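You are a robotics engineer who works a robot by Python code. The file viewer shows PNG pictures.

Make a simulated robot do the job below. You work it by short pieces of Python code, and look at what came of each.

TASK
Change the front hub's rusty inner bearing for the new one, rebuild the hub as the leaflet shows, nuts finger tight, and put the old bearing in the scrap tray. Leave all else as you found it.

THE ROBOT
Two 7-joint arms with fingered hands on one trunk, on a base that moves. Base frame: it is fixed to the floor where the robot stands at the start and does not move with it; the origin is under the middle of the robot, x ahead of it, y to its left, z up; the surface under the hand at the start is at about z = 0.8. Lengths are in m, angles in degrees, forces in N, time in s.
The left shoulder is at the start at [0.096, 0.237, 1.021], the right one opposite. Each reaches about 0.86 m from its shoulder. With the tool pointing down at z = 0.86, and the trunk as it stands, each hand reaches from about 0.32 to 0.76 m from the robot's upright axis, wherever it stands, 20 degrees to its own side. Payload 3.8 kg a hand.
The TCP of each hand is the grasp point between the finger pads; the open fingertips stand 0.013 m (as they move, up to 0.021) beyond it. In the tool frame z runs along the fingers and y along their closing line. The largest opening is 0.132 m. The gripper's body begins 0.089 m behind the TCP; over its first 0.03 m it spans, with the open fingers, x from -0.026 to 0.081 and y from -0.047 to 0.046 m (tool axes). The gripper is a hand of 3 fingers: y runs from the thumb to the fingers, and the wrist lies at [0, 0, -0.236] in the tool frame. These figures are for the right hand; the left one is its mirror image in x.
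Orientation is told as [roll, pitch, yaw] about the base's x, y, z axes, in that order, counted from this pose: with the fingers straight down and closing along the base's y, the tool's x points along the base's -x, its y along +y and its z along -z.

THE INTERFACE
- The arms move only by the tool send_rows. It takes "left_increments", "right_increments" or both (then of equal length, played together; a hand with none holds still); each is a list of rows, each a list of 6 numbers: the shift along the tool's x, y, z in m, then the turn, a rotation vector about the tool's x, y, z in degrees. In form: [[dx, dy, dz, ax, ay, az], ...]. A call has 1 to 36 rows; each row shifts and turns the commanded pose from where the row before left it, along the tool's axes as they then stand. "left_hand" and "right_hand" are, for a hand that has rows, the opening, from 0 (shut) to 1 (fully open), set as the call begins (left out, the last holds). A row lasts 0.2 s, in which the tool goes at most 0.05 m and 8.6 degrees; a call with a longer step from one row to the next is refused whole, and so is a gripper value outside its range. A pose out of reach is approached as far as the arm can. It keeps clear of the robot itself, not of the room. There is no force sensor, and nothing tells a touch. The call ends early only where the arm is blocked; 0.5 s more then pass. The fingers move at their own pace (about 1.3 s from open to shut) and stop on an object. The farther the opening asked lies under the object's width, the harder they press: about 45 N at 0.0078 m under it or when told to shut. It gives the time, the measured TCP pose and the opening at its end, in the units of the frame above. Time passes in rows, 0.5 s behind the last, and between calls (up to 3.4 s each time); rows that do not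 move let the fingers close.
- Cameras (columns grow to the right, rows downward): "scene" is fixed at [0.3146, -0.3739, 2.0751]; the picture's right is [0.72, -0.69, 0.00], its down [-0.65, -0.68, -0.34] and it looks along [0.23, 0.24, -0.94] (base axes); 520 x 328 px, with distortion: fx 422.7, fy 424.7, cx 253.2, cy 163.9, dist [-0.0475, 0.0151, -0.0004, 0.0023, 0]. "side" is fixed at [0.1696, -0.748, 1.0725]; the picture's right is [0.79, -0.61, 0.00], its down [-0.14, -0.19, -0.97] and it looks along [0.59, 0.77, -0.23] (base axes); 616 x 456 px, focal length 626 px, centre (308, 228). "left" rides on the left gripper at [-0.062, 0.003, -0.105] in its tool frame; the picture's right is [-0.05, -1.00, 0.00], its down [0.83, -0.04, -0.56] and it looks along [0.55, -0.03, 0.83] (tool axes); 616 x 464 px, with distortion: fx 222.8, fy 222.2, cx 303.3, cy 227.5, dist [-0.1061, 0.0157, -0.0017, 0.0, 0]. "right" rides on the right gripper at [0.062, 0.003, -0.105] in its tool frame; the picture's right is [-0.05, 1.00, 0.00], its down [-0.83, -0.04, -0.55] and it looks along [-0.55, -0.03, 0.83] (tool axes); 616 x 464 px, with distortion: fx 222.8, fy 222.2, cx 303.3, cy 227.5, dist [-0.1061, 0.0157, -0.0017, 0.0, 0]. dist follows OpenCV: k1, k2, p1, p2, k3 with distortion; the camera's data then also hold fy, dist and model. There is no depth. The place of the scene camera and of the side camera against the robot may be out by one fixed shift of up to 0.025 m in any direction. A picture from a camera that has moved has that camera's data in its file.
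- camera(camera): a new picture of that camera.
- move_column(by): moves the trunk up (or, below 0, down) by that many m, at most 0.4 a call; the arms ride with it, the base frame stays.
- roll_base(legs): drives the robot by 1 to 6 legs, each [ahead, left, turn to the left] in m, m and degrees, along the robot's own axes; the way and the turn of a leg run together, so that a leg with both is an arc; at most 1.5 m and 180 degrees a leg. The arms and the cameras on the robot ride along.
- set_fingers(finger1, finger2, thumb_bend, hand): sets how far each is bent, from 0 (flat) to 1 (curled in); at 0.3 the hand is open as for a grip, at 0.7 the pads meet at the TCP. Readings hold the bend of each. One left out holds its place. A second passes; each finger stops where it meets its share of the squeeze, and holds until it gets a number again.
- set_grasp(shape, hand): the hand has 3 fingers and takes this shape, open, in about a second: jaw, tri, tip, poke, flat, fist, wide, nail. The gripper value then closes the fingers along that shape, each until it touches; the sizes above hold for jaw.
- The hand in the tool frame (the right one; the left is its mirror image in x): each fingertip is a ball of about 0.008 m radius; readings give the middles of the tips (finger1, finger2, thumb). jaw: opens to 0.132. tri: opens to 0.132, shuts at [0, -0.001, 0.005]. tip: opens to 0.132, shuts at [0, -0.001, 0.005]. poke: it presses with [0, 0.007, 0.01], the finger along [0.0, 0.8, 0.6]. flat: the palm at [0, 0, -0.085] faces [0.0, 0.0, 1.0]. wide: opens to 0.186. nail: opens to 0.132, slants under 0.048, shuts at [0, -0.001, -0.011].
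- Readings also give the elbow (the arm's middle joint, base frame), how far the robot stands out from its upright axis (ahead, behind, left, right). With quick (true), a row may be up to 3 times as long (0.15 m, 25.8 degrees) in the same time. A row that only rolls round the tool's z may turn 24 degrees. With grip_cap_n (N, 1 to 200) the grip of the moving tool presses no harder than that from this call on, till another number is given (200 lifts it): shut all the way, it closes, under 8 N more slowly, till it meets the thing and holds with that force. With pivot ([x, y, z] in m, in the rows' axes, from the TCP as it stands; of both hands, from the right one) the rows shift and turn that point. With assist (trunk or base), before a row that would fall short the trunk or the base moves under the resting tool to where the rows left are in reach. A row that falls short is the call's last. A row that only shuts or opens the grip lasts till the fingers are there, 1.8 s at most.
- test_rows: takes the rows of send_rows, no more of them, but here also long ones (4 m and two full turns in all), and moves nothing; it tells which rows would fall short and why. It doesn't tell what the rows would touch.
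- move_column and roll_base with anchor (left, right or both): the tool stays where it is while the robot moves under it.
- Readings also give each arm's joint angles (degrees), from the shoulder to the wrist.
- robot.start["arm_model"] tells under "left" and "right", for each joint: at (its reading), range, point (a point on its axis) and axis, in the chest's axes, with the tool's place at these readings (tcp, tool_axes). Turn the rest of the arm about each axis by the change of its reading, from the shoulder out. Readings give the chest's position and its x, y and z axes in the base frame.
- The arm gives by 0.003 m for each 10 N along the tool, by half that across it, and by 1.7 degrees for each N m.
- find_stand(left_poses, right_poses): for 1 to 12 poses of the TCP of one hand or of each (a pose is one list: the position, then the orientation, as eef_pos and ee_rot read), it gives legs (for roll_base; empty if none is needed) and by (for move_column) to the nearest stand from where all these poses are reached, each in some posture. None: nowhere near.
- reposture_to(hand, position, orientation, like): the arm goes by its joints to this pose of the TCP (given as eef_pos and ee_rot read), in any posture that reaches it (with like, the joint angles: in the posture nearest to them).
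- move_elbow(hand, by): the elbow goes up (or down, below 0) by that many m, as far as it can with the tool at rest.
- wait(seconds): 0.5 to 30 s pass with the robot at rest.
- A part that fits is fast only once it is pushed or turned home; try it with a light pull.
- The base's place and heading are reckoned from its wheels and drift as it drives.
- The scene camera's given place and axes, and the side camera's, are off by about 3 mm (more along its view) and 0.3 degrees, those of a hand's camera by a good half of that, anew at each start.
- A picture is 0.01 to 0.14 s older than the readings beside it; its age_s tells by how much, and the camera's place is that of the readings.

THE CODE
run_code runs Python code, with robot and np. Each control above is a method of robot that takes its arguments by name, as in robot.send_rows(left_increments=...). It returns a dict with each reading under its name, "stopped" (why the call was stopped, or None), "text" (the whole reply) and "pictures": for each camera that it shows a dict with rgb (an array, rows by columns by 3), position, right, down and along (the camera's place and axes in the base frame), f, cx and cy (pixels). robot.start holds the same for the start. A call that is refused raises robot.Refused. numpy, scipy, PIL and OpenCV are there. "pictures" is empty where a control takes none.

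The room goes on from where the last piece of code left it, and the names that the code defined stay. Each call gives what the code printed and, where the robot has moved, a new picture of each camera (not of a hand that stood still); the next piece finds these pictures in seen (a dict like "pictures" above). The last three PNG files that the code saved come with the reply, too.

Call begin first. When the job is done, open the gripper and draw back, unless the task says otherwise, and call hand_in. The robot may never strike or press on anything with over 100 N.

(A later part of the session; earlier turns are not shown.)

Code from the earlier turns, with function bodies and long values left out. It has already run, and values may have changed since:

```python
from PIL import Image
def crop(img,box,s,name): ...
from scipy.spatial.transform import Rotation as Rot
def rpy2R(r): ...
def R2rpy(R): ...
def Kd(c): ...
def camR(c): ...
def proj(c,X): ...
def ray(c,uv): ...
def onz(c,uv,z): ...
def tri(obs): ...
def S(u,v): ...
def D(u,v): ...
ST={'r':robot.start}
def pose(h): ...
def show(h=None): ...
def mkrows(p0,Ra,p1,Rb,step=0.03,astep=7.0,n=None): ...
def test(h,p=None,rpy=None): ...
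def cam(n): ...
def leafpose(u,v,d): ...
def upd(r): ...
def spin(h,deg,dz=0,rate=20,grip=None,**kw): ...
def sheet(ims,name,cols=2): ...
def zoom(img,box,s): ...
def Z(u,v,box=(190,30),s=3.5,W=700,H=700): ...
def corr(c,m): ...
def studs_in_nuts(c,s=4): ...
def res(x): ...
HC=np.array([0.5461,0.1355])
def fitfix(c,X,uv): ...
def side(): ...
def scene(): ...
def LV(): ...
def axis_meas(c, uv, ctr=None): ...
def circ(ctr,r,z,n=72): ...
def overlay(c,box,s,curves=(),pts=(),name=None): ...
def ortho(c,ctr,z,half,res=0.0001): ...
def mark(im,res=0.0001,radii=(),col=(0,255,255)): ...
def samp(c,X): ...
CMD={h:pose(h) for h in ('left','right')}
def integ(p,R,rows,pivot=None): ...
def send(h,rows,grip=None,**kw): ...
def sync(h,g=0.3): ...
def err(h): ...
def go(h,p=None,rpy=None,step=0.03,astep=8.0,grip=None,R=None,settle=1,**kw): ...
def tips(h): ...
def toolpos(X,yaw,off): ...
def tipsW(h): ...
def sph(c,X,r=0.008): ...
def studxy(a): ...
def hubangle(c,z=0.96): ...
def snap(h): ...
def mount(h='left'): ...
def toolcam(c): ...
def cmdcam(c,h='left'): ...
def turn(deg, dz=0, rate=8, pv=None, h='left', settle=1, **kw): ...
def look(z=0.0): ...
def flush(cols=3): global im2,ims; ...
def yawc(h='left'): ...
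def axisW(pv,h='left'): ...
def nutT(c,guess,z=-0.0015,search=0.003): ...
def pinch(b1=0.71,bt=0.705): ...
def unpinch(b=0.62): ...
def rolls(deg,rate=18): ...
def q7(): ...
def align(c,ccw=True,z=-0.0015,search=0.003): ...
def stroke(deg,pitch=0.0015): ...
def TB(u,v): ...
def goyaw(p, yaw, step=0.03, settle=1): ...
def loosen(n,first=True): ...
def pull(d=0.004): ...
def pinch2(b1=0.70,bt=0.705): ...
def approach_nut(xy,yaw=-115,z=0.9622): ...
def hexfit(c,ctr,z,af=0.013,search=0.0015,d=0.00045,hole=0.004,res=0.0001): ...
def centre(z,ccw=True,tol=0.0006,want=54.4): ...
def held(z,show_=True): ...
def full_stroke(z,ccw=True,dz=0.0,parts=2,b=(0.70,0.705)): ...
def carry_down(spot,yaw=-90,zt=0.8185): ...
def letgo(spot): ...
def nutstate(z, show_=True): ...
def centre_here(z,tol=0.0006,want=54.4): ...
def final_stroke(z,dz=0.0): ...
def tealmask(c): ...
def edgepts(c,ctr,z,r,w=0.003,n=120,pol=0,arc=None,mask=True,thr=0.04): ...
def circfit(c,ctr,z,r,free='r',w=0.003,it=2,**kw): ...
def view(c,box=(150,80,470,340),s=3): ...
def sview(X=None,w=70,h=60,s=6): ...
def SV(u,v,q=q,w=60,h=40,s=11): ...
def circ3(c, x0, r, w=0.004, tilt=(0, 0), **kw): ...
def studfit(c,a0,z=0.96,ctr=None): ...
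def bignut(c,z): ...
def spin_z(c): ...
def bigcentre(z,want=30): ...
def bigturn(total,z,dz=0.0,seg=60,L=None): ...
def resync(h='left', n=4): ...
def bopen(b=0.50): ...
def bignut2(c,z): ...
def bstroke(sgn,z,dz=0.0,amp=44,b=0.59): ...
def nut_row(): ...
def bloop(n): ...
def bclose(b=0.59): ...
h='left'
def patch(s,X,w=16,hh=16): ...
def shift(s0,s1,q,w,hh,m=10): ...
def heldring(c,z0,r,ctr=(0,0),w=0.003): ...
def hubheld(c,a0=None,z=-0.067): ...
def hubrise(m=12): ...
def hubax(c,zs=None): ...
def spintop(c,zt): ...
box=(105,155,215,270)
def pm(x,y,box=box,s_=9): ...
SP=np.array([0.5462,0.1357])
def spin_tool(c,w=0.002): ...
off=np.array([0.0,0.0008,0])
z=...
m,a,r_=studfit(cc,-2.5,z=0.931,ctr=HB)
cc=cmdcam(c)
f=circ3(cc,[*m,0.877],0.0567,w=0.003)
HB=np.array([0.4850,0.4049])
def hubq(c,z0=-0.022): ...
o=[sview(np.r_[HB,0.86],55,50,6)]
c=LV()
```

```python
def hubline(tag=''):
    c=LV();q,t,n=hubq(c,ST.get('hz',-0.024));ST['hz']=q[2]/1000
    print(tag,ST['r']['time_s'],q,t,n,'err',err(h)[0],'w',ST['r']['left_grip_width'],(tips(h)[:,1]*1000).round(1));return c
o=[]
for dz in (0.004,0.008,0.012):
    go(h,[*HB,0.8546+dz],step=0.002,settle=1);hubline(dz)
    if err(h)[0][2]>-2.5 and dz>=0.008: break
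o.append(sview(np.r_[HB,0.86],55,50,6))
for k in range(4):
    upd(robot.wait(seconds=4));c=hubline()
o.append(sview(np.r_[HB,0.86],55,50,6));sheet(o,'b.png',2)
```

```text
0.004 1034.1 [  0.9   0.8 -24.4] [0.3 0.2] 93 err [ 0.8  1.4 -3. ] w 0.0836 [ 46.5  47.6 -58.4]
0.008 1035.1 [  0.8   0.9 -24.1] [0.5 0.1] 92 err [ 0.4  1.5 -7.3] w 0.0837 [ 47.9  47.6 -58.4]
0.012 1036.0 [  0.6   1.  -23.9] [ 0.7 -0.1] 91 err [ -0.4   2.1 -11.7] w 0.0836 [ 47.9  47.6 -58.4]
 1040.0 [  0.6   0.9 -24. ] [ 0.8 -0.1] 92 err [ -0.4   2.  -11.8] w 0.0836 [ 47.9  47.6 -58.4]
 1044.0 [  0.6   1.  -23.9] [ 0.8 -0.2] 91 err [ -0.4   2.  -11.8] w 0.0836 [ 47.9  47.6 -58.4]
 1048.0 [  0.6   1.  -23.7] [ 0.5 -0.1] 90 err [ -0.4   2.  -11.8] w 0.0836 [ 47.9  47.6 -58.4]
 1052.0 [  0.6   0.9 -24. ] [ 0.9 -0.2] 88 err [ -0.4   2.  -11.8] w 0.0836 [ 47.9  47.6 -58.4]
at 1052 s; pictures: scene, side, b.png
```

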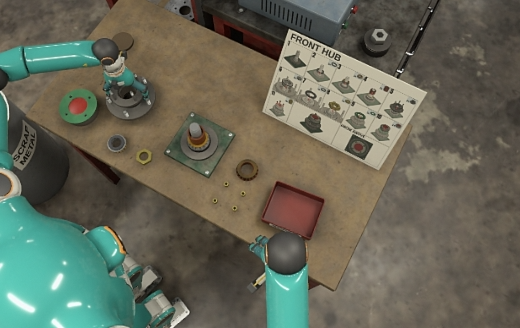

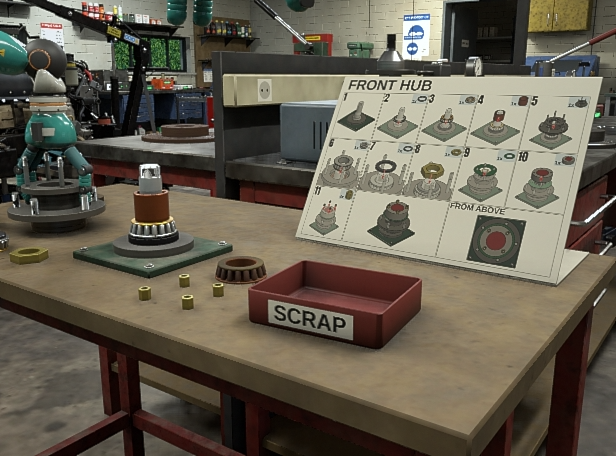

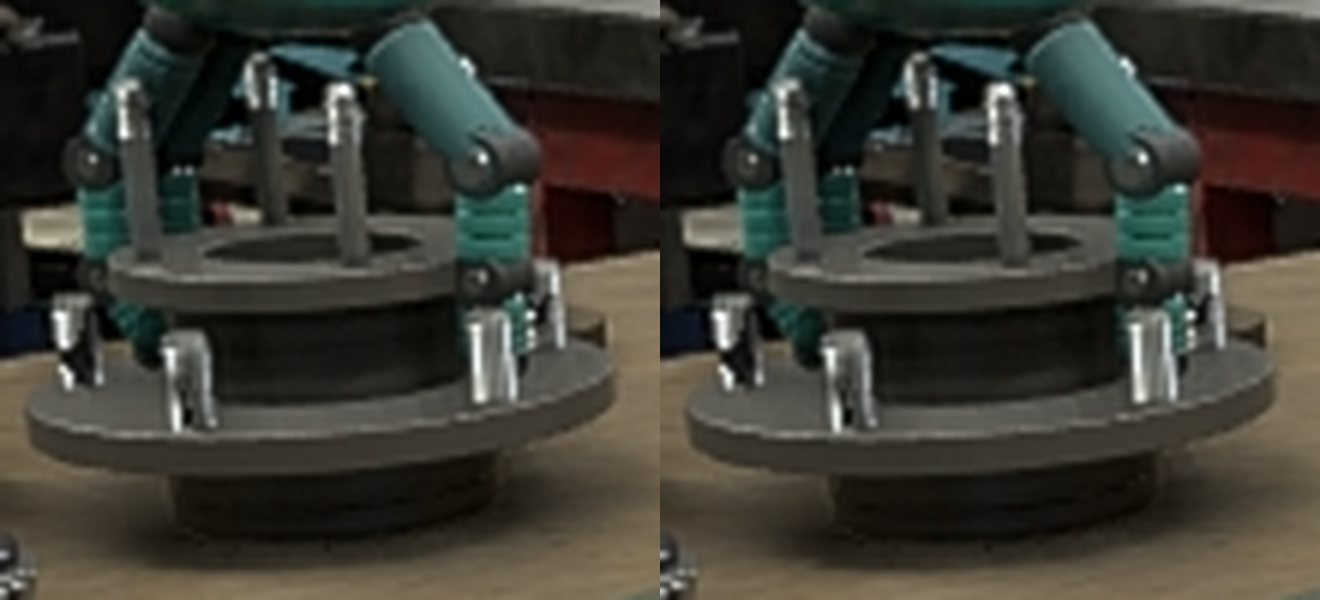

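```python
for dz in (0.015,0.018):
    go(h,[*HB,0.8546+dz],step=0.002,settle=1);hubline(dz)
if err(h)[0][2]>-6:
    go(h,[*HB,0.8546+0.010],step=0.003,settle=1);hubline('low')
    z=CMD[h][0][2]
    for k in range(2):
        go(h,[HB[0]+0.03,HB[1]-0.02,z],[0,0,47.5],step=0.012,astep=4,settle=0);go(h,[*HB,z],[0,0,37.5],step=0.012,astep=4,settle=0);c=hubline('moved')
Image.fromarray(sview(np.r_[HB,0.86],55,50,8)).save('b.png')
```

```text
0.015 1053.0 [ -0.2   1.1 -22.4] [-0.2 -1.4] 95 err [  1.    2.9 -12. ] w 0.0836 [ 48.3  47.6 -57.8]
0.018 1053.8 [ -0.2   1.2 -22.4] [-0.5 -1.4] 95 err [ -1.    2.1 -11.6] w 0.0836 [ 48.3  47.6 -57.8]
at 1054 s; pictures: scene, left, side, b.png
```

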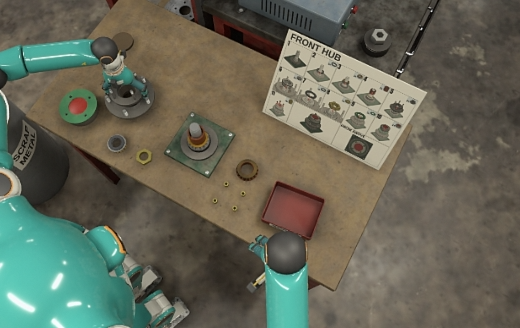

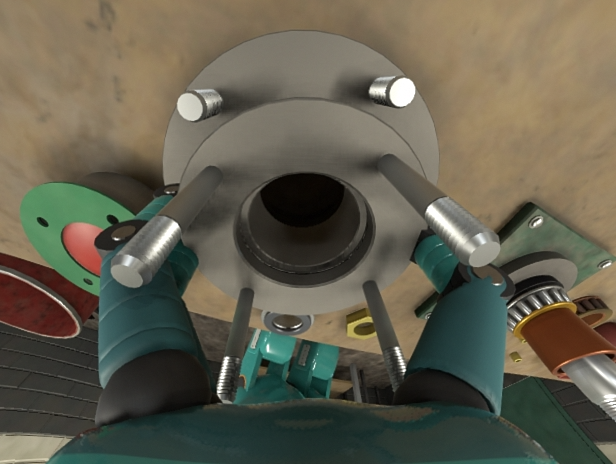

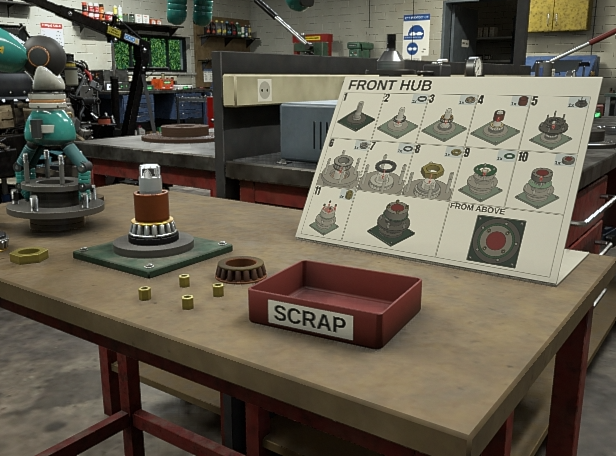

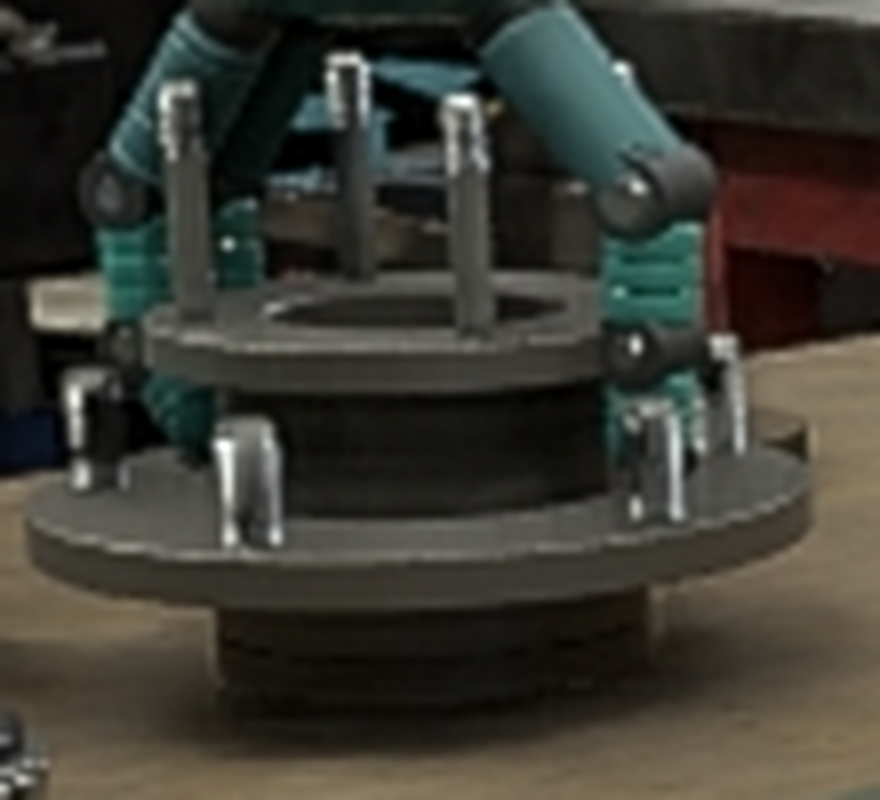

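```python
for k in range(2):
    upd(robot.wait(seconds=3));c=hubline('rest')
z=CMD[h][0][2]
if err(h)[0][2]>-6: z=0.8546+0.009;go(h,[*HB,z],step=0.003,settle=1);hubline('low')
for k in range(2):
    go(h,[HB[0]+0.03,HB[1]-0.02,z],[0,0,47.5],step=0.012,astep=4,settle=0);go(h,[*HB,z],[0,0,37.5],step=0.012,astep=4,settle=0);c=hubline('moved')
Image.fromarray(sview(np.r_[HB,0.86],55,50,8)).save('b.png')
```

```text
rest 1056.8 [ -0.2   1.2 -22.4] [-0.4 -1.4] 90 err [ -0.8   2.4 -12.1] w 0.0836 [ 48.3  47.6 -57.8]
rest 1059.8 [ -0.2   1.2 -22.3] [-0.5 -1.4] 89 err [ -0.8   2.4 -12.1] w 0.0836 [ 48.3  47.6 -57.8]
moved 1062.9 [ -0.4   1.3 -22.4] [-0.8 -1.4] 95 err [-0.3  1.3  0.7] w 0.0837 [ 49.2  47.6 -57.8]
moved 1065.6 [ -0.5   1.2 -22.3] [-0.9 -1.6] 98 err [-0.5  2.1  0.4] w 0.0837 [ 49.2  47.6 -57.8]
at 1066 s; pictures: scene, left, side, b.png
```

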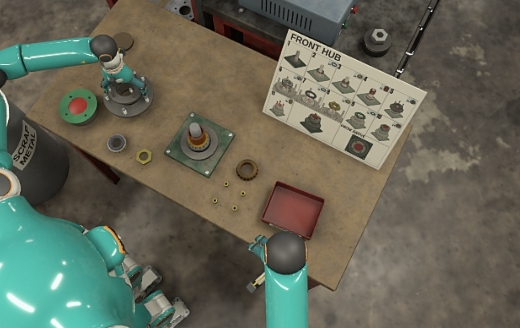

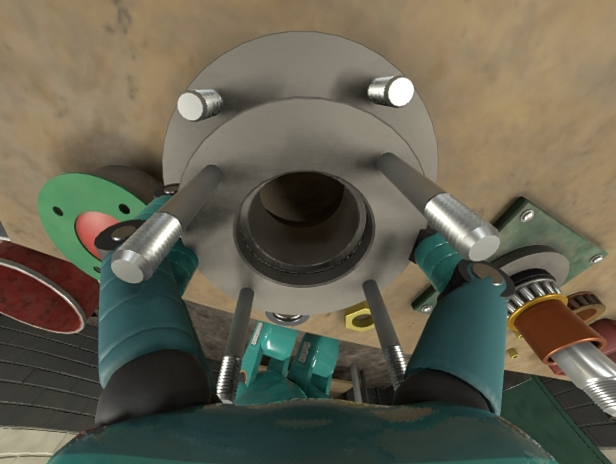

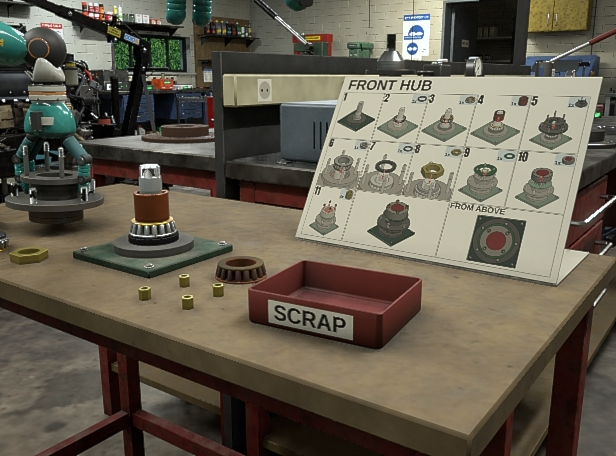

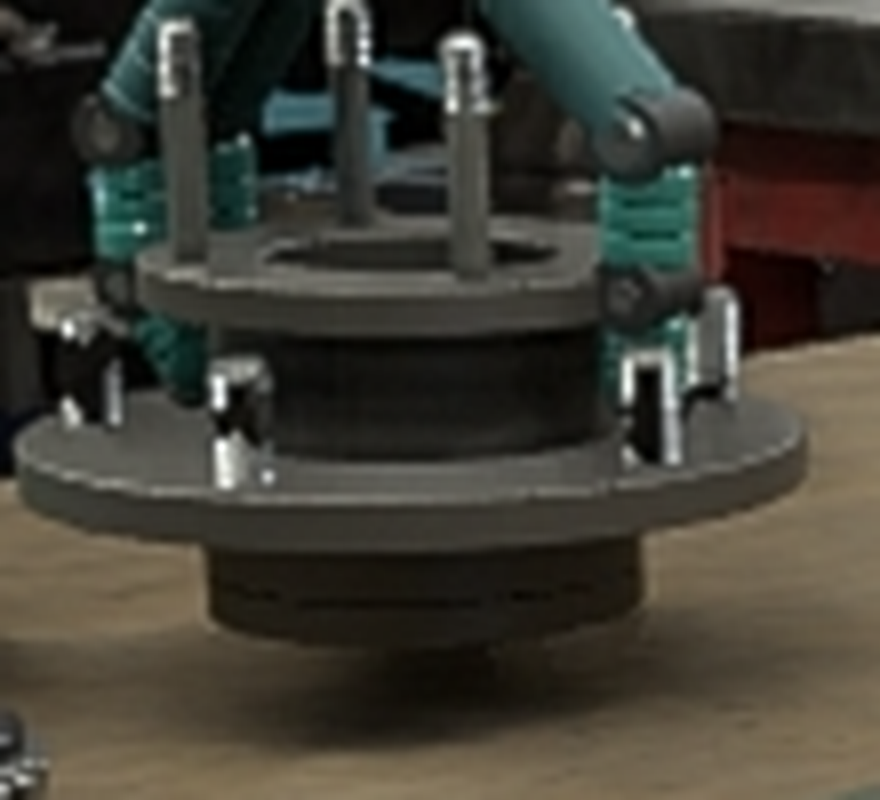

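```python
def smooth(p1,Rb=None,n=12,hh='left'):
    p0,Ra=CMD[hh];Rb=Ra if Rb is None else Rb;p1=np.array(p1,float)
    rv=Rot.from_matrix(Ra.T@Rb).as_rotvec();s_=(1-np.cos(np.linspace(0,np.pi,n+1)))/2;rows=[]
    for a,b in zip(s_[:-1],s_[1:]):
        Rk=Ra@Rot.from_rotvec(rv*a).as_matrix();rows.append(list(Rk.T@((p1-p0)*(b-a)))+list(np.degrees(rv*(b-a))))
    return send(hh,rows)
def hubpose():
    c=LV();q,t,n=hubq(c,ST.get('hz',-0.022));ST['hz']=q[2]/1000
    ax=np.array([-np.radians(t[0]),-np.radians(t[1]),1.]);ax/=np.linalg.norm(ax)
    print(ST['r']['time_s'],q,t,n,'err',err(h),'w',ST['r']['left_grip_width'],ST['fail']);return q/1000,ax,c
def hubtarget(q,ax,X,yaw):
    # tool pose that stands the hub upright with its flange top centre at X
    k=np.cross(ax,[0,0,1.]);Rt=rpy2R([0,0,yaw])@Rot.from_rotvec(k).as_matrix()
    return np.array(X)-Rt@q,Rt
q,ax,c=hubpose()
p,R=hubtarget(q,ax,[0.500,0.34,0.895],70);smooth(p,R,14);q,ax,c=hubpose()
p,R=hubtarget(q,ax,[0.515,0.285,0.898],102);smooth(p,R,14);q,ax,c=hubpose()
print(pose(h)[1]@ax)
Image.fromarray(sview(np.r_[0.53,0.22,0.87],90,60,6)).save('b.png')
```

```text
1065.6 [ -0.5   1.3 -22.2] [-1.  -1.6] 100 err (array([-0.5,  2.1,  0.4]), array([ 0.3,  0.5, -0. ])) w 0.0837 False
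1068.7 [ -0.6   1.6 -22.3] [-0.9 -1.3] 107 err (array([ 0.6,  1.2, -0.2]), array([ 0.6,  0.4, -0.4])) w 0.0836 False
1072.1 [ -1.    0.8 -22. ] [-1.8 -2.3] 96 err (array([ 0.5,  1.6, -0.9]), array([ 0.3,  0.5, -0.2])) w 0.0836 False
[-0.0221 -0.0135 -0.9997]
at 1072 s; pictures: scene, left, side, b.png
```

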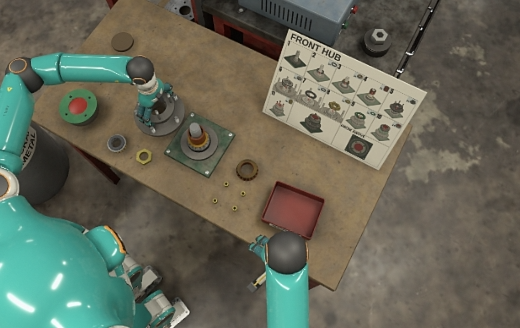

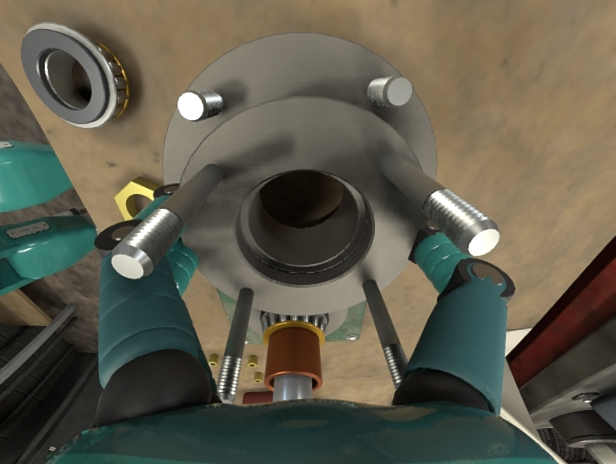

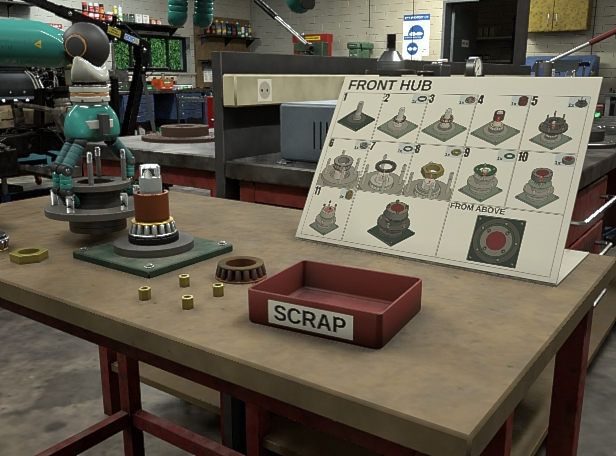

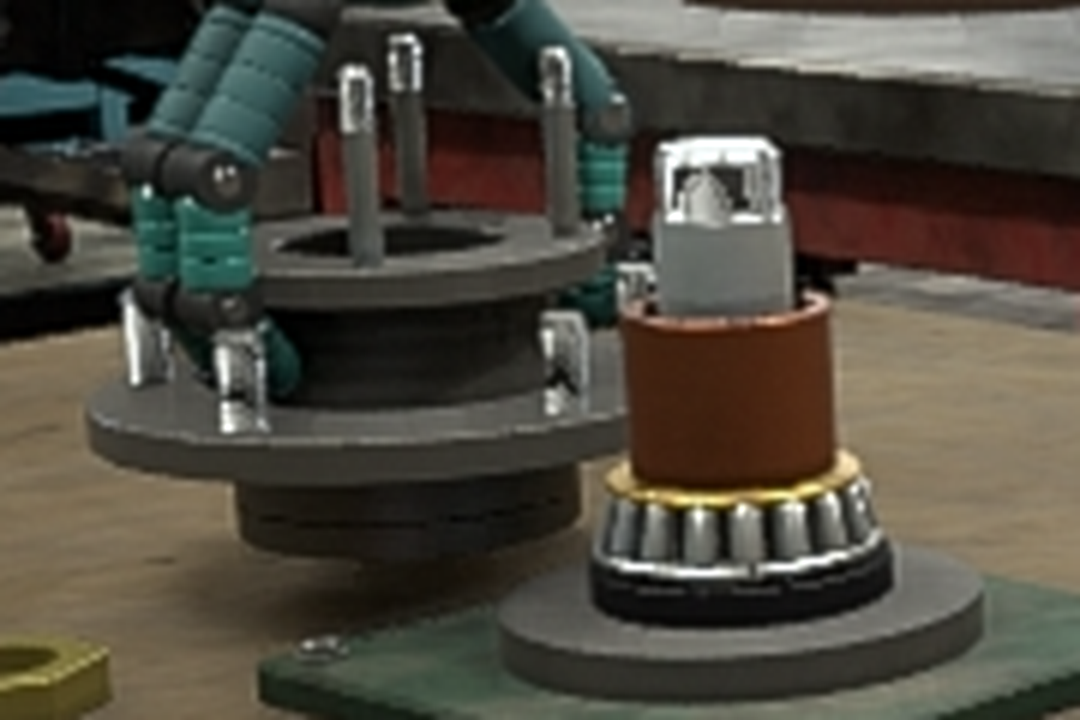

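```python
q=np.array([-0.0008,0.0012,-0.0222]);ax=np.array([0.023,0.031,1.]);ax/=np.linalg.norm(ax)
SPH=np.array([0.5455,0.1338])
p,R=hubtarget(q,ax,[0.515,0.285,1.03],102);smooth(p,R,14);q1,ax1,c=hubpose()
if q1[2]<-0.018 and not ST['fail']:
    p,R=hubtarget(q,ax,[*SPH,1.03],102);smooth(p,R,13)
    p,R=hubtarget(q,ax,[*SPH,0.992],102);smooth(p,R,8);q1,ax1,c=hubpose()
    Image.fromarray(view(c,(200,130,410,310),4)).save('a.png')
else:
    p,R=hubtarget(q,ax,[0.515,0.285,0.89],102);smooth(p,R,12)
Image.fromarray(sview(np.r_[HC,0.92],75,85,6)).save('b.png')
```

```text
1076.1 [ -1.2   1.3 -22.3] [-1.3 -1.9] 97 err (array([0.8, 0.2, 0.4]), array([ 0.3,  0.6, -0.1])) w 0.0836 False
1081.6 [ -0.9   1.  -22.1] [-1.6 -2.3] 98 err (array([-0.4,  0.7, -0.1]), array([ 0.3,  0.5, -0.1])) w 0.0837 False
at 1082 s; pictures: scene, left, side, a.png, b.png
```

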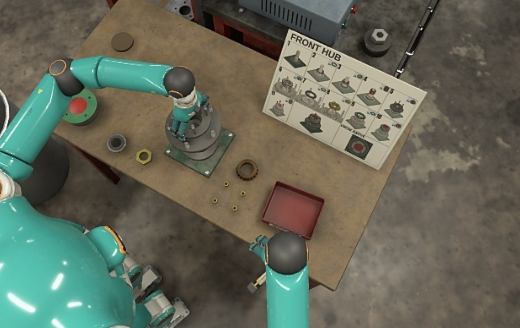

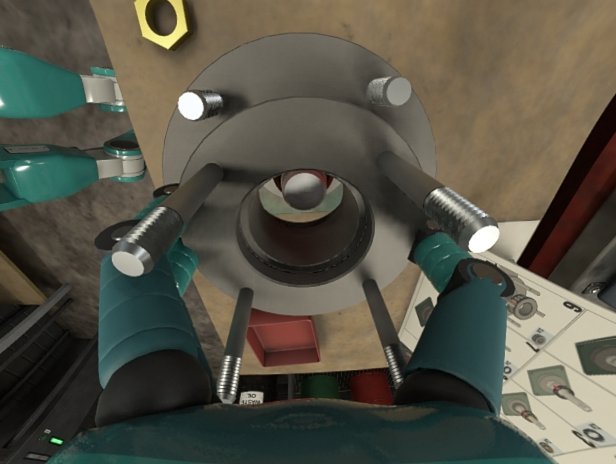

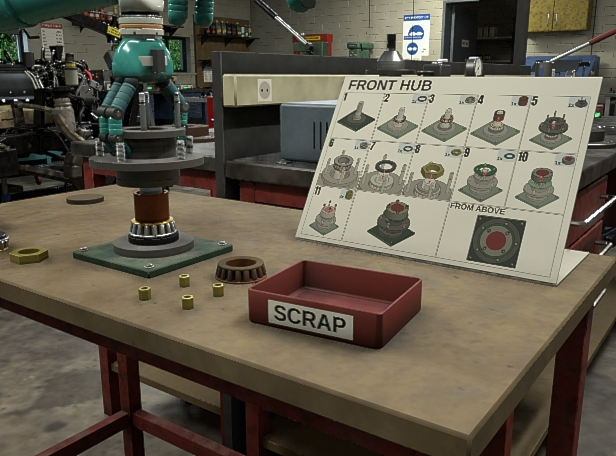

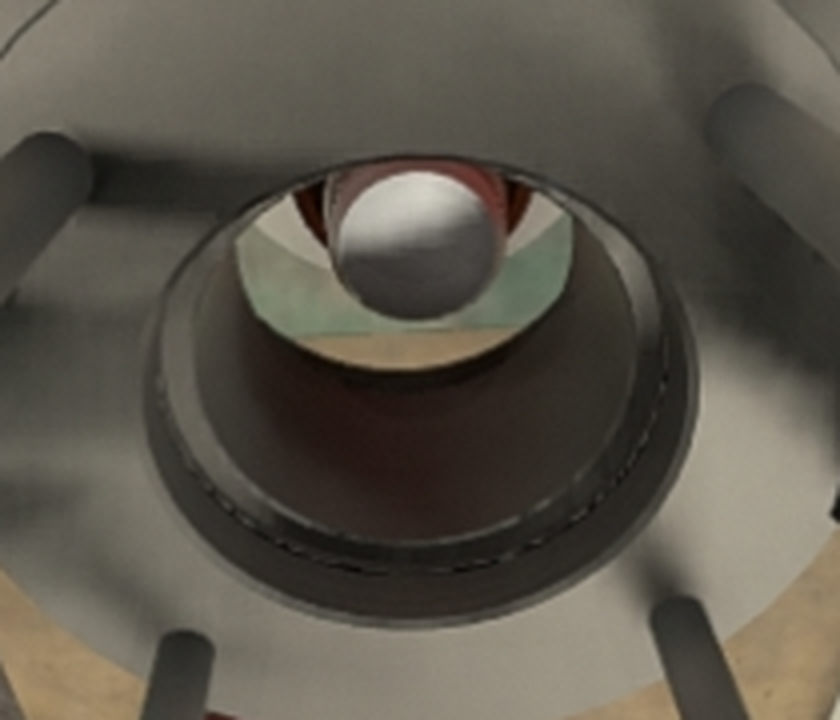

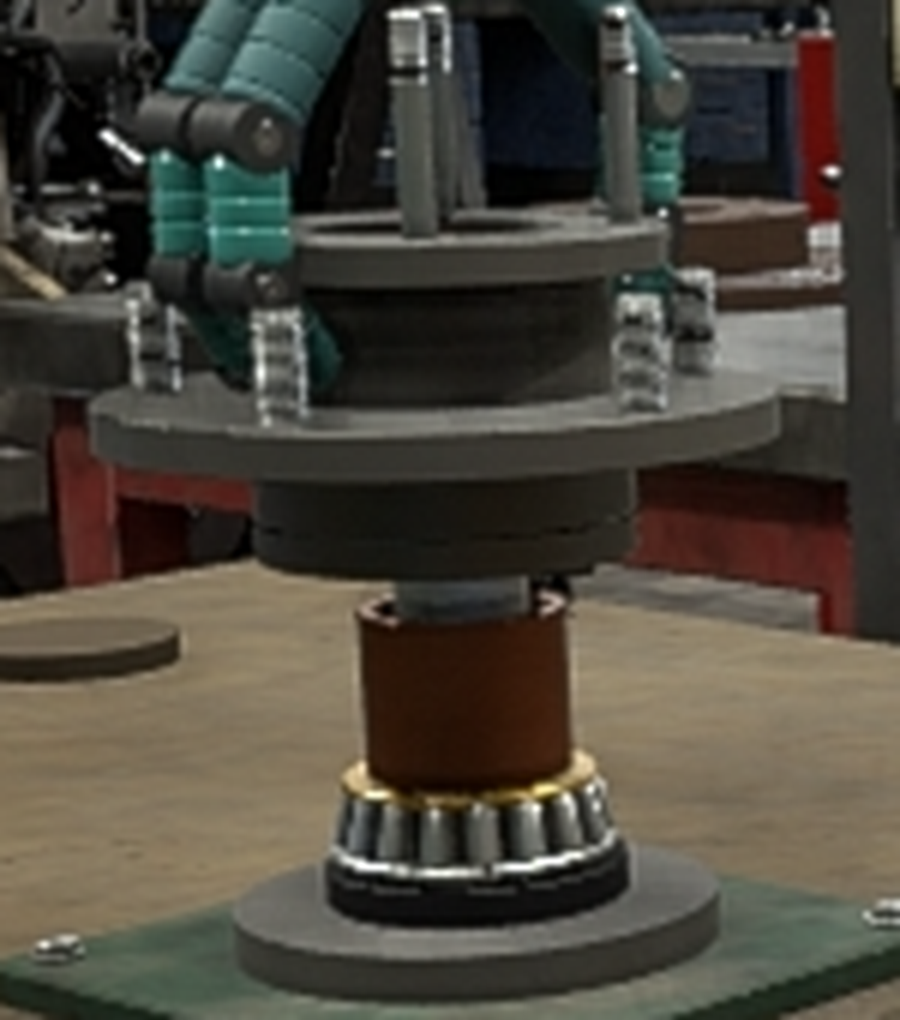

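```python
SPH=SPH+[0.0026,-0.0013];ax=np.array([0.025,0.036,1.]);ax/=np.linalg.norm(ax);o=[];o2=[]
for z,n in ((0.975,6),(0.955,7),(0.935,7),(0.918,6)):
    p,R=hubtarget(q,ax,[*SPH,z],102);smooth(p,R,n);q1,ax1,c=hubpose();o.append(sview(np.r_[HC,0.89],70,65,5));o2.append(view(c,(220,150,390,300),3.5))
    if err(h)[0][2]>3 or ST['fail']: break
sheet(o,'b.png',2);sheet(o2,'a.png',2)
```

```text
1083.2 [ -1.1   0.9 -21.8] [-2.1 -2.3] 95 err (array([-0.5,  2.9,  0.8]), array([ 0.4,  0.5, -0.1])) w 0.0837 False
1084.9 [ -0.9   1.2 -22.1] [-1.6 -2.1] 103 err (array([-2.6,  1.1,  0.1]), array([ 0.5,  0.6, -0. ])) w 0.0837 False
1087.2 [ -1.    1.1 -22.2] [-1.4 -2.2] 96 err (array([-0.1,  2.4, -0.6]), array([ 0.5,  0.6, -0.1])) w 0.0837 False
1088.6 [ -1.    1.1 -21.9] [-1.8 -2.2] 91 err (array([-0.7, -0.1, -0.8]), array([ 0.5,  0.7, -0. ])) w 0.0837 False
at 1089 s; pictures: scene, left, side, b.png, a.png
```

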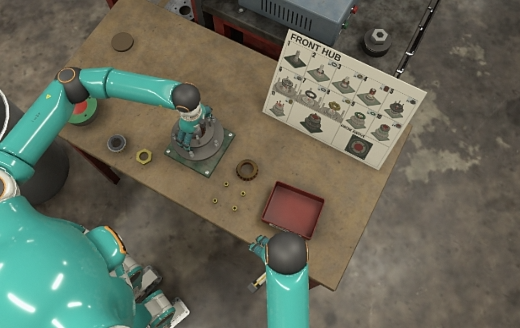

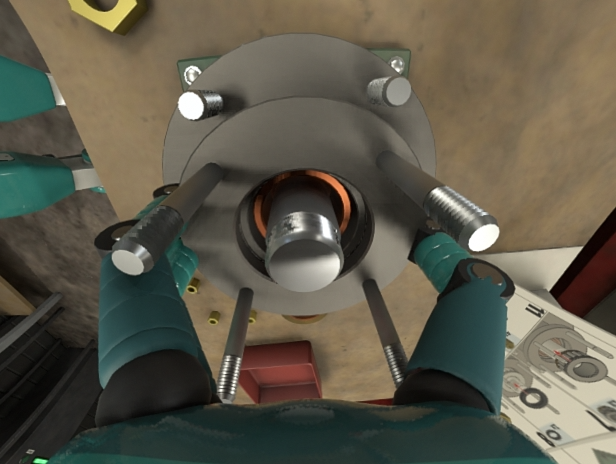

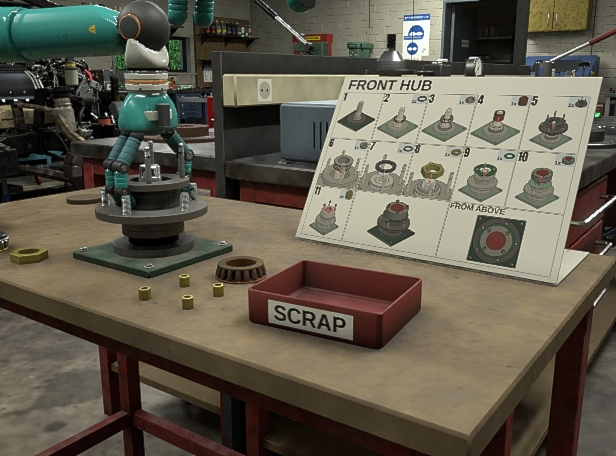

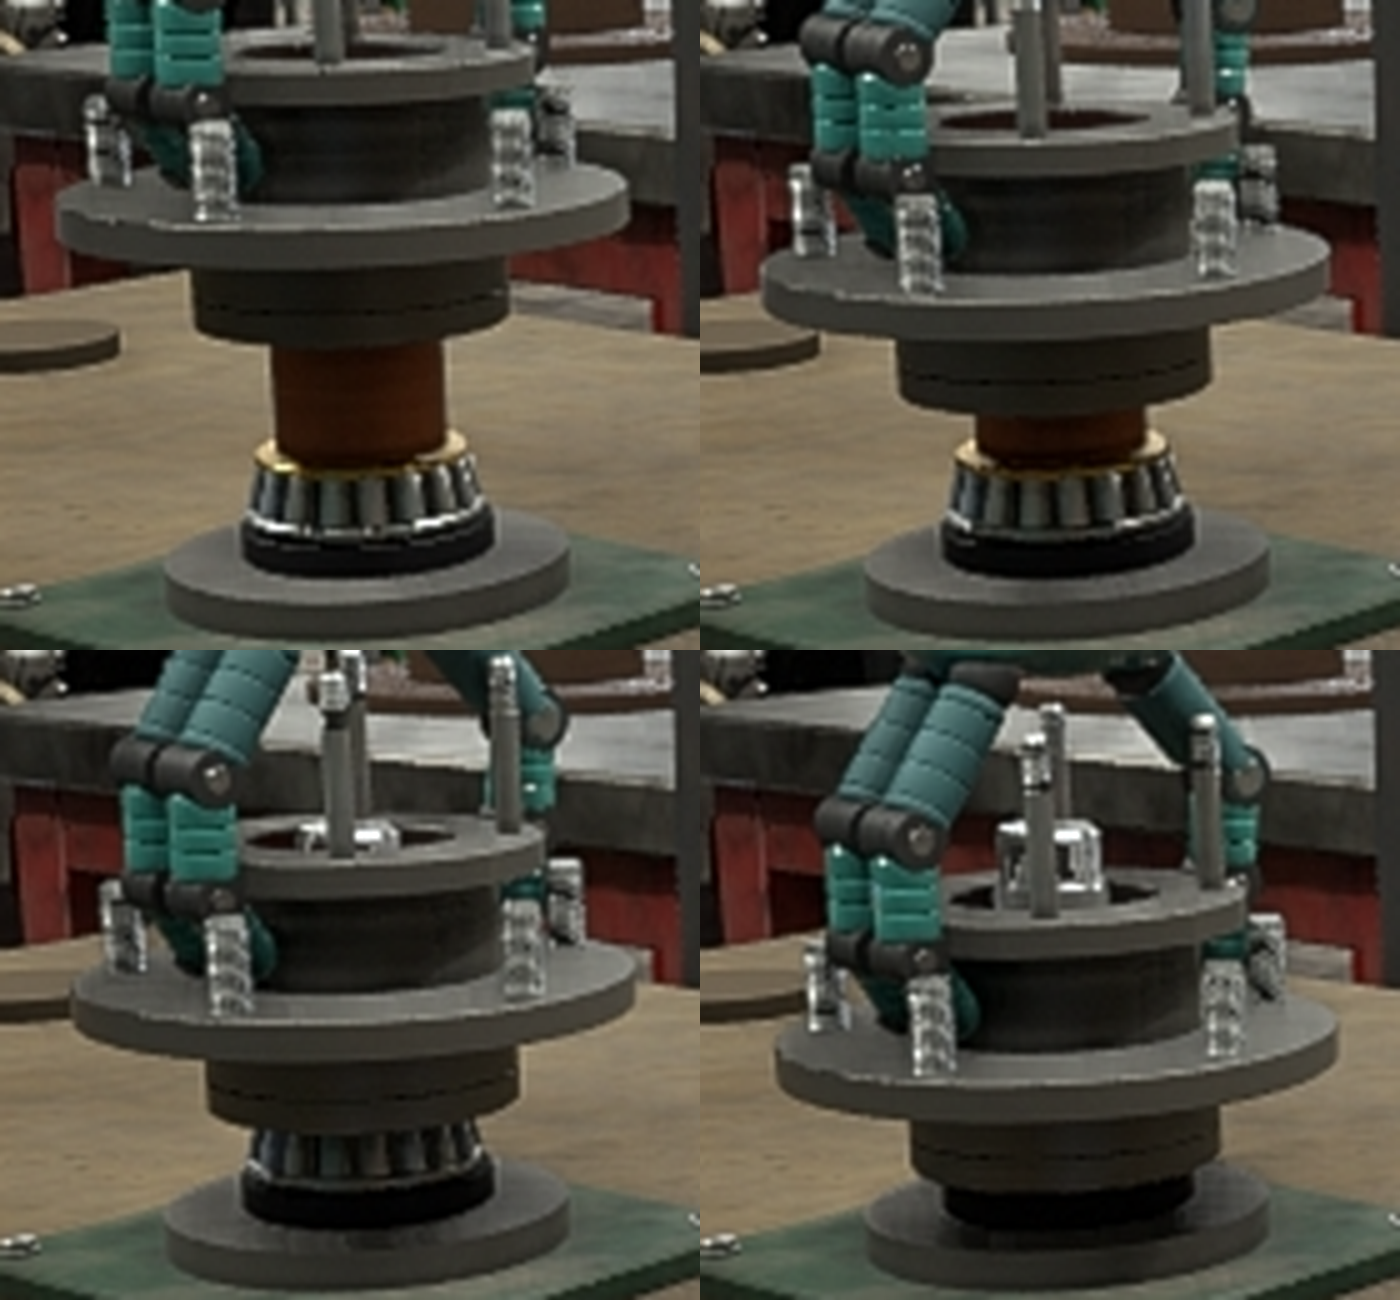

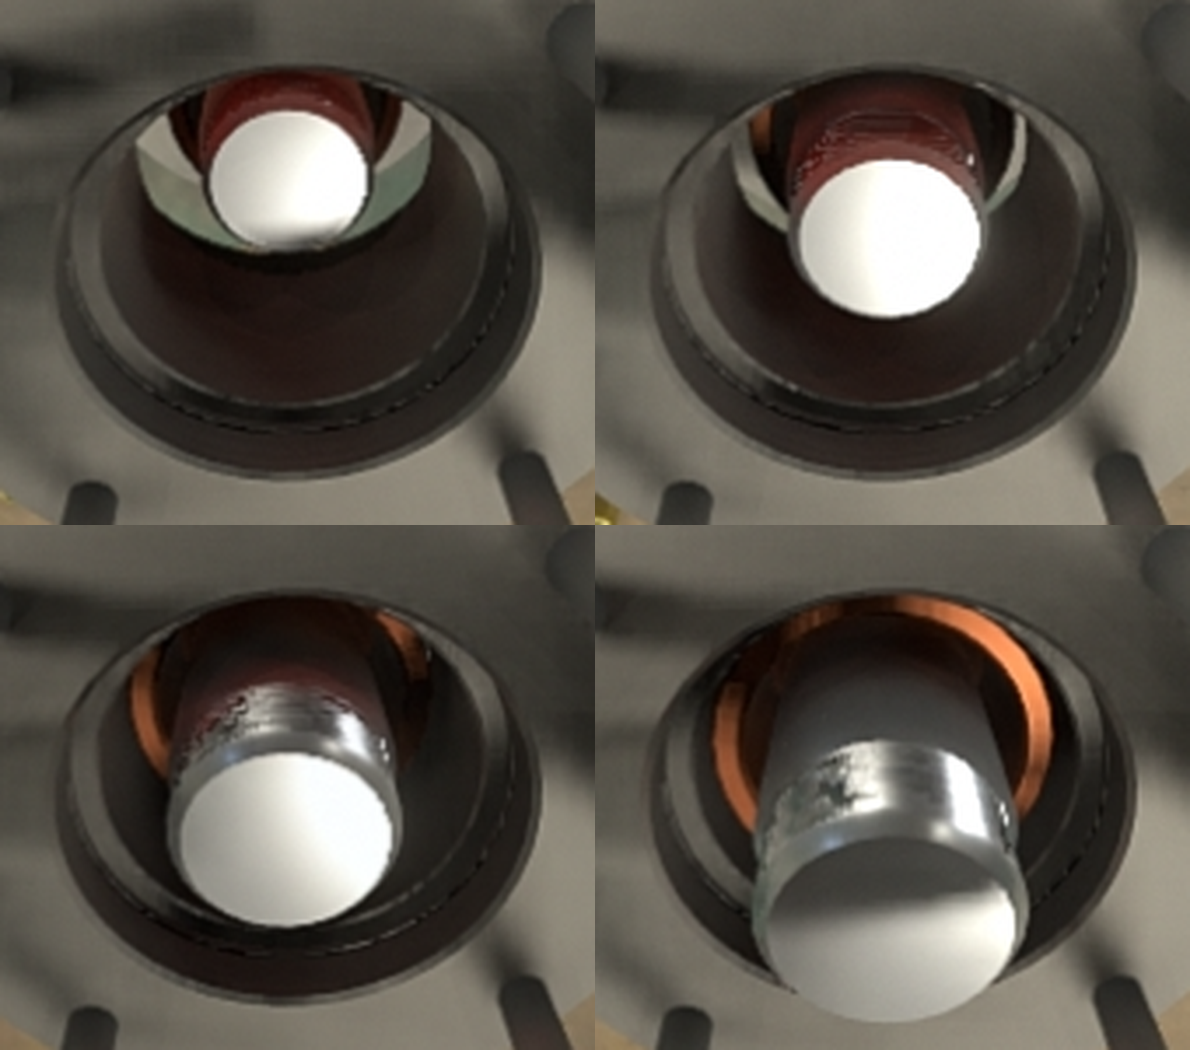

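```python
o=[]
for z in (0.911,0.906,0.902,0.898):
    p,R=hubtarget(q,ax,[*SPH,z],102);smooth(p,R,4);q1,ax1,c=hubpose();print(z,hubrise());o.append(sview(np.r_[HC,0.885],75,60,5))
    if err(h)[0][2]>7 or ST['fail']: break
sheet(o,'b.png',2)
```

```text
1089.6 [ -1.    1.2 -22. ] [-1.8 -2.2] 95 err (array([-1.2,  1. , -0.3]), array([ 0.5,  0.5, -0.1])) w 0.0837 False
0.911 (np.float64(4.3), np.float64(1.4), 0.95)
1090.6 [ -1.    1.  -21.9] [-1.7 -2.1] 97 err (array([0.1, 0. , 0.8]), array([ 0.6,  0.4, -0.1])) w 0.0836 False
0.906 (np.float64(0.4), np.float64(1.6), 0.82)
1091.5 [ -1.    1.2 -22.2] [-1.5 -2.2] 99 err (array([-0. , -0.1,  4.6]), array([ 0.4,  0.4, -0.1])) w 0.084 False
0.902 (np.float64(-0.0), np.float64(1.3), 0.85)
1092.4 [ -1.    1.1 -22.2] [-1.5 -2.2] 99 err (array([-0. , -0.3,  8.4]), array([ 0.3,  0.3, -0.1])) w 0.0834 False
0.898 (np.float64(-0.0), np.float64(1.4), 0.86)
at 1092 s; pictures: scene, left, side, b.png
```

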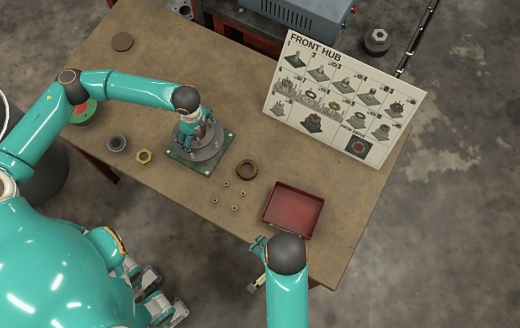

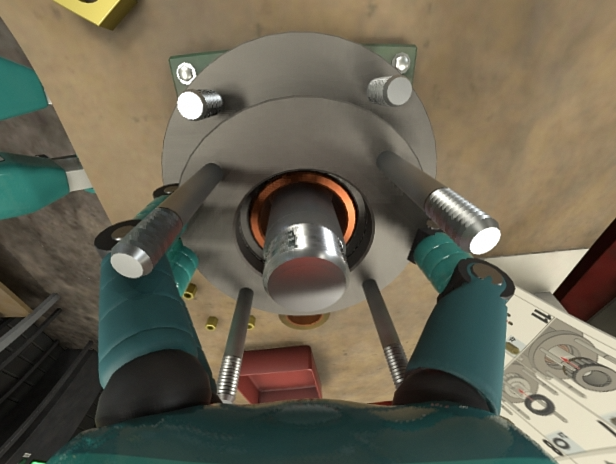

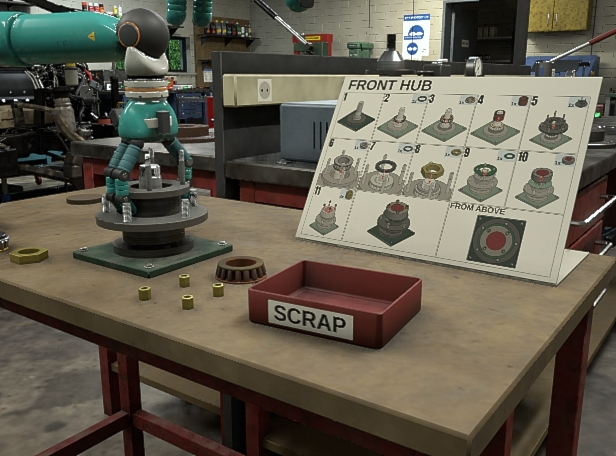

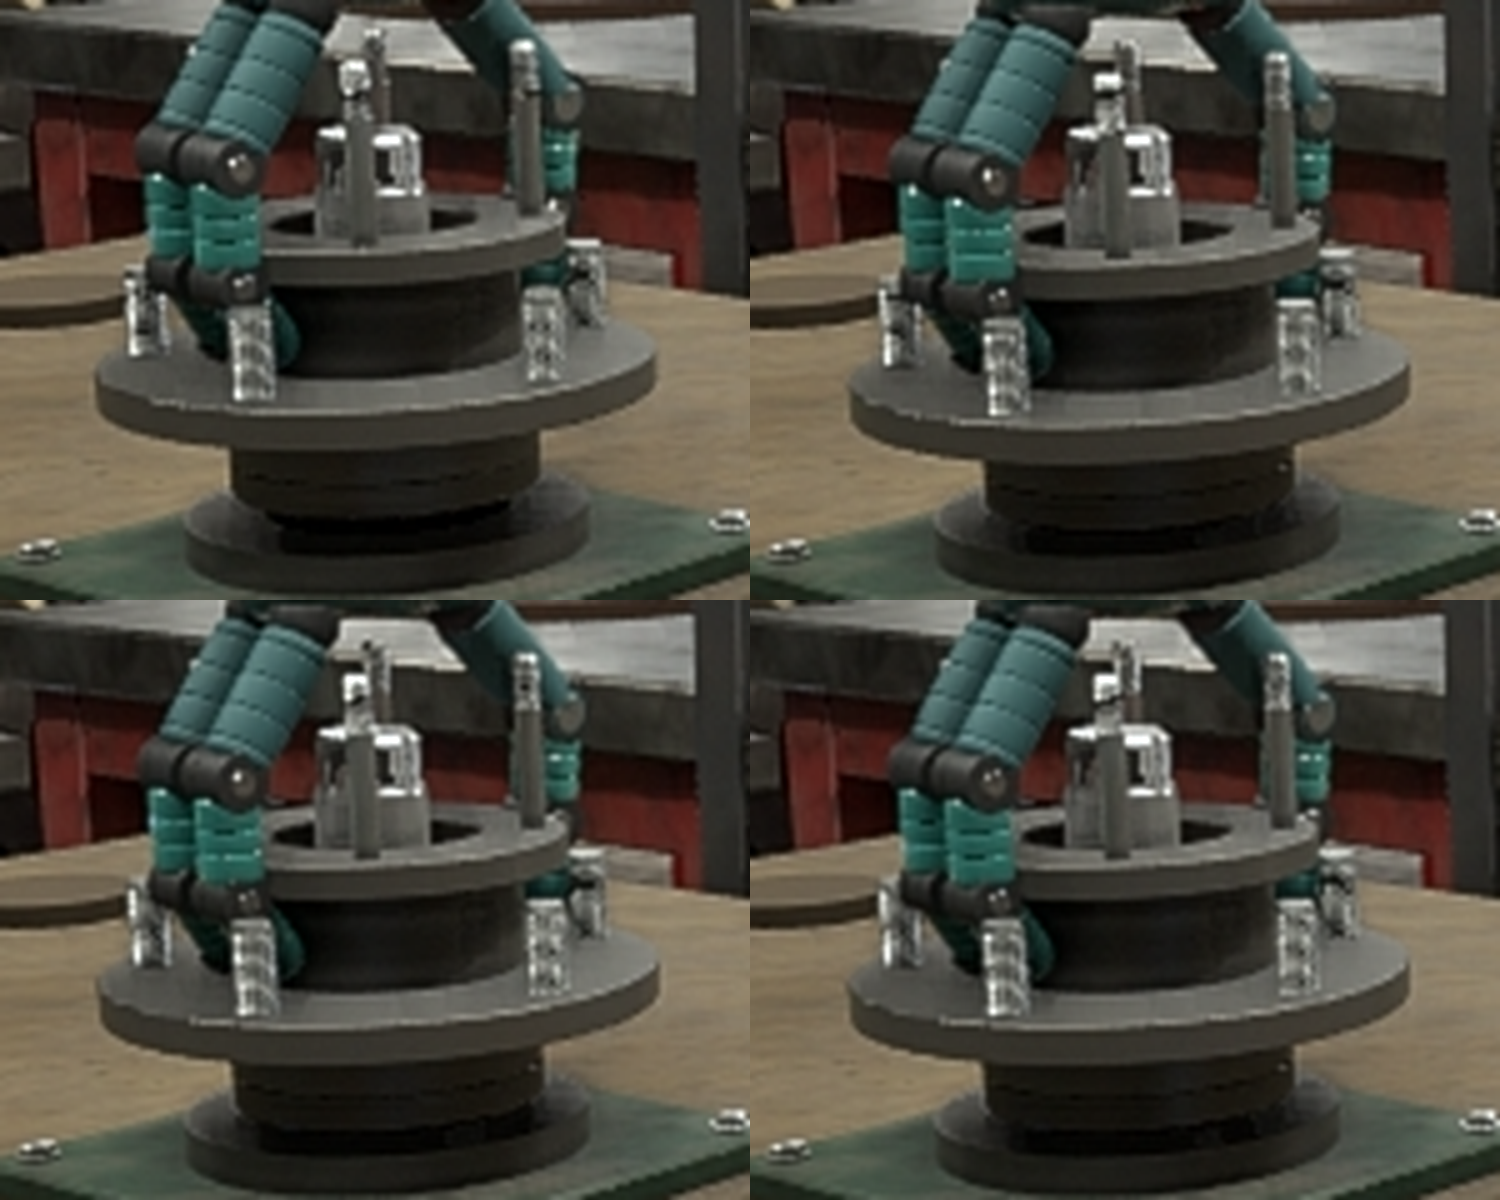

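```python
p,R=hubtarget(q,ax,[*SPH,0.9025],102);smooth(p,R,3)
send(h,[[0]*6]*5,grip=1.0);print(err(h),tips(h).tolist())
upd(robot.set_fingers(finger1=0.29,finger2=0.29,thumb_bend=0.26,hand=h));print(err(h))
p=CMD[h][0].copy();go(h,p+[0,0,0.045],step=0.008,settle=0);go(h,[*SP,0.99],[0,0,102],step=0.02,settle=0,grip=1.0);resync()
c=LV();cc=cmdcam(c);m,a,r_=studfit(cc,-27.8);print(m,a,r_,err(h))
print('spindle',circfit(cc,m,0.9355,0.0135,free='r',w=0.0015),'flange',circfit(cc,m,0.906,0.0567,free='r',w=0.002),'spacer',circfit(cc,m,0.894,0.0258,free='r',w=0.0015))
Image.fromarray(view(c,(190,80,420,300),4)).save('a.png');Image.fromarray(sview(np.r_[HC,0.88],75,70,7)).save('b.png')
```

```text
(array([-0.7,  1.2,  0.7]), array([ 0.2,  0.4, -0.1])) [[-0.0121, 0.0757, 0.0052], [0.0118, 0.0746, 0.0052], [0.0012, -0.0758, 0.0042]]
(array([-1. ,  1.5,  0.7]), array([ 0.3,  0.5, -0.2]))
resync [-0.3  0.8 -0.5] [ 0.2   0.04 -0.35] [0.6 0.6 0.6]
[0.5471 0.1332] [-26.8 -27.  -27.  -26.7] [0.0462 0.0464 0.0465 0.0466] (array([-1. ,  0.4, -1. ]), array([0. , 0. , 0.1]))
spindle (array([0.5468, 0.1329, 0.9355, 0.0138]), 94) flange (array([0.5474, 0.133 , 0.906 , 0.0563]), 62) spacer (array([0.5471, 0.1333, 0.894 , 0.026 ]), 87)
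at 1103 s; pictures: scene, left, side, a.png, b.png
```

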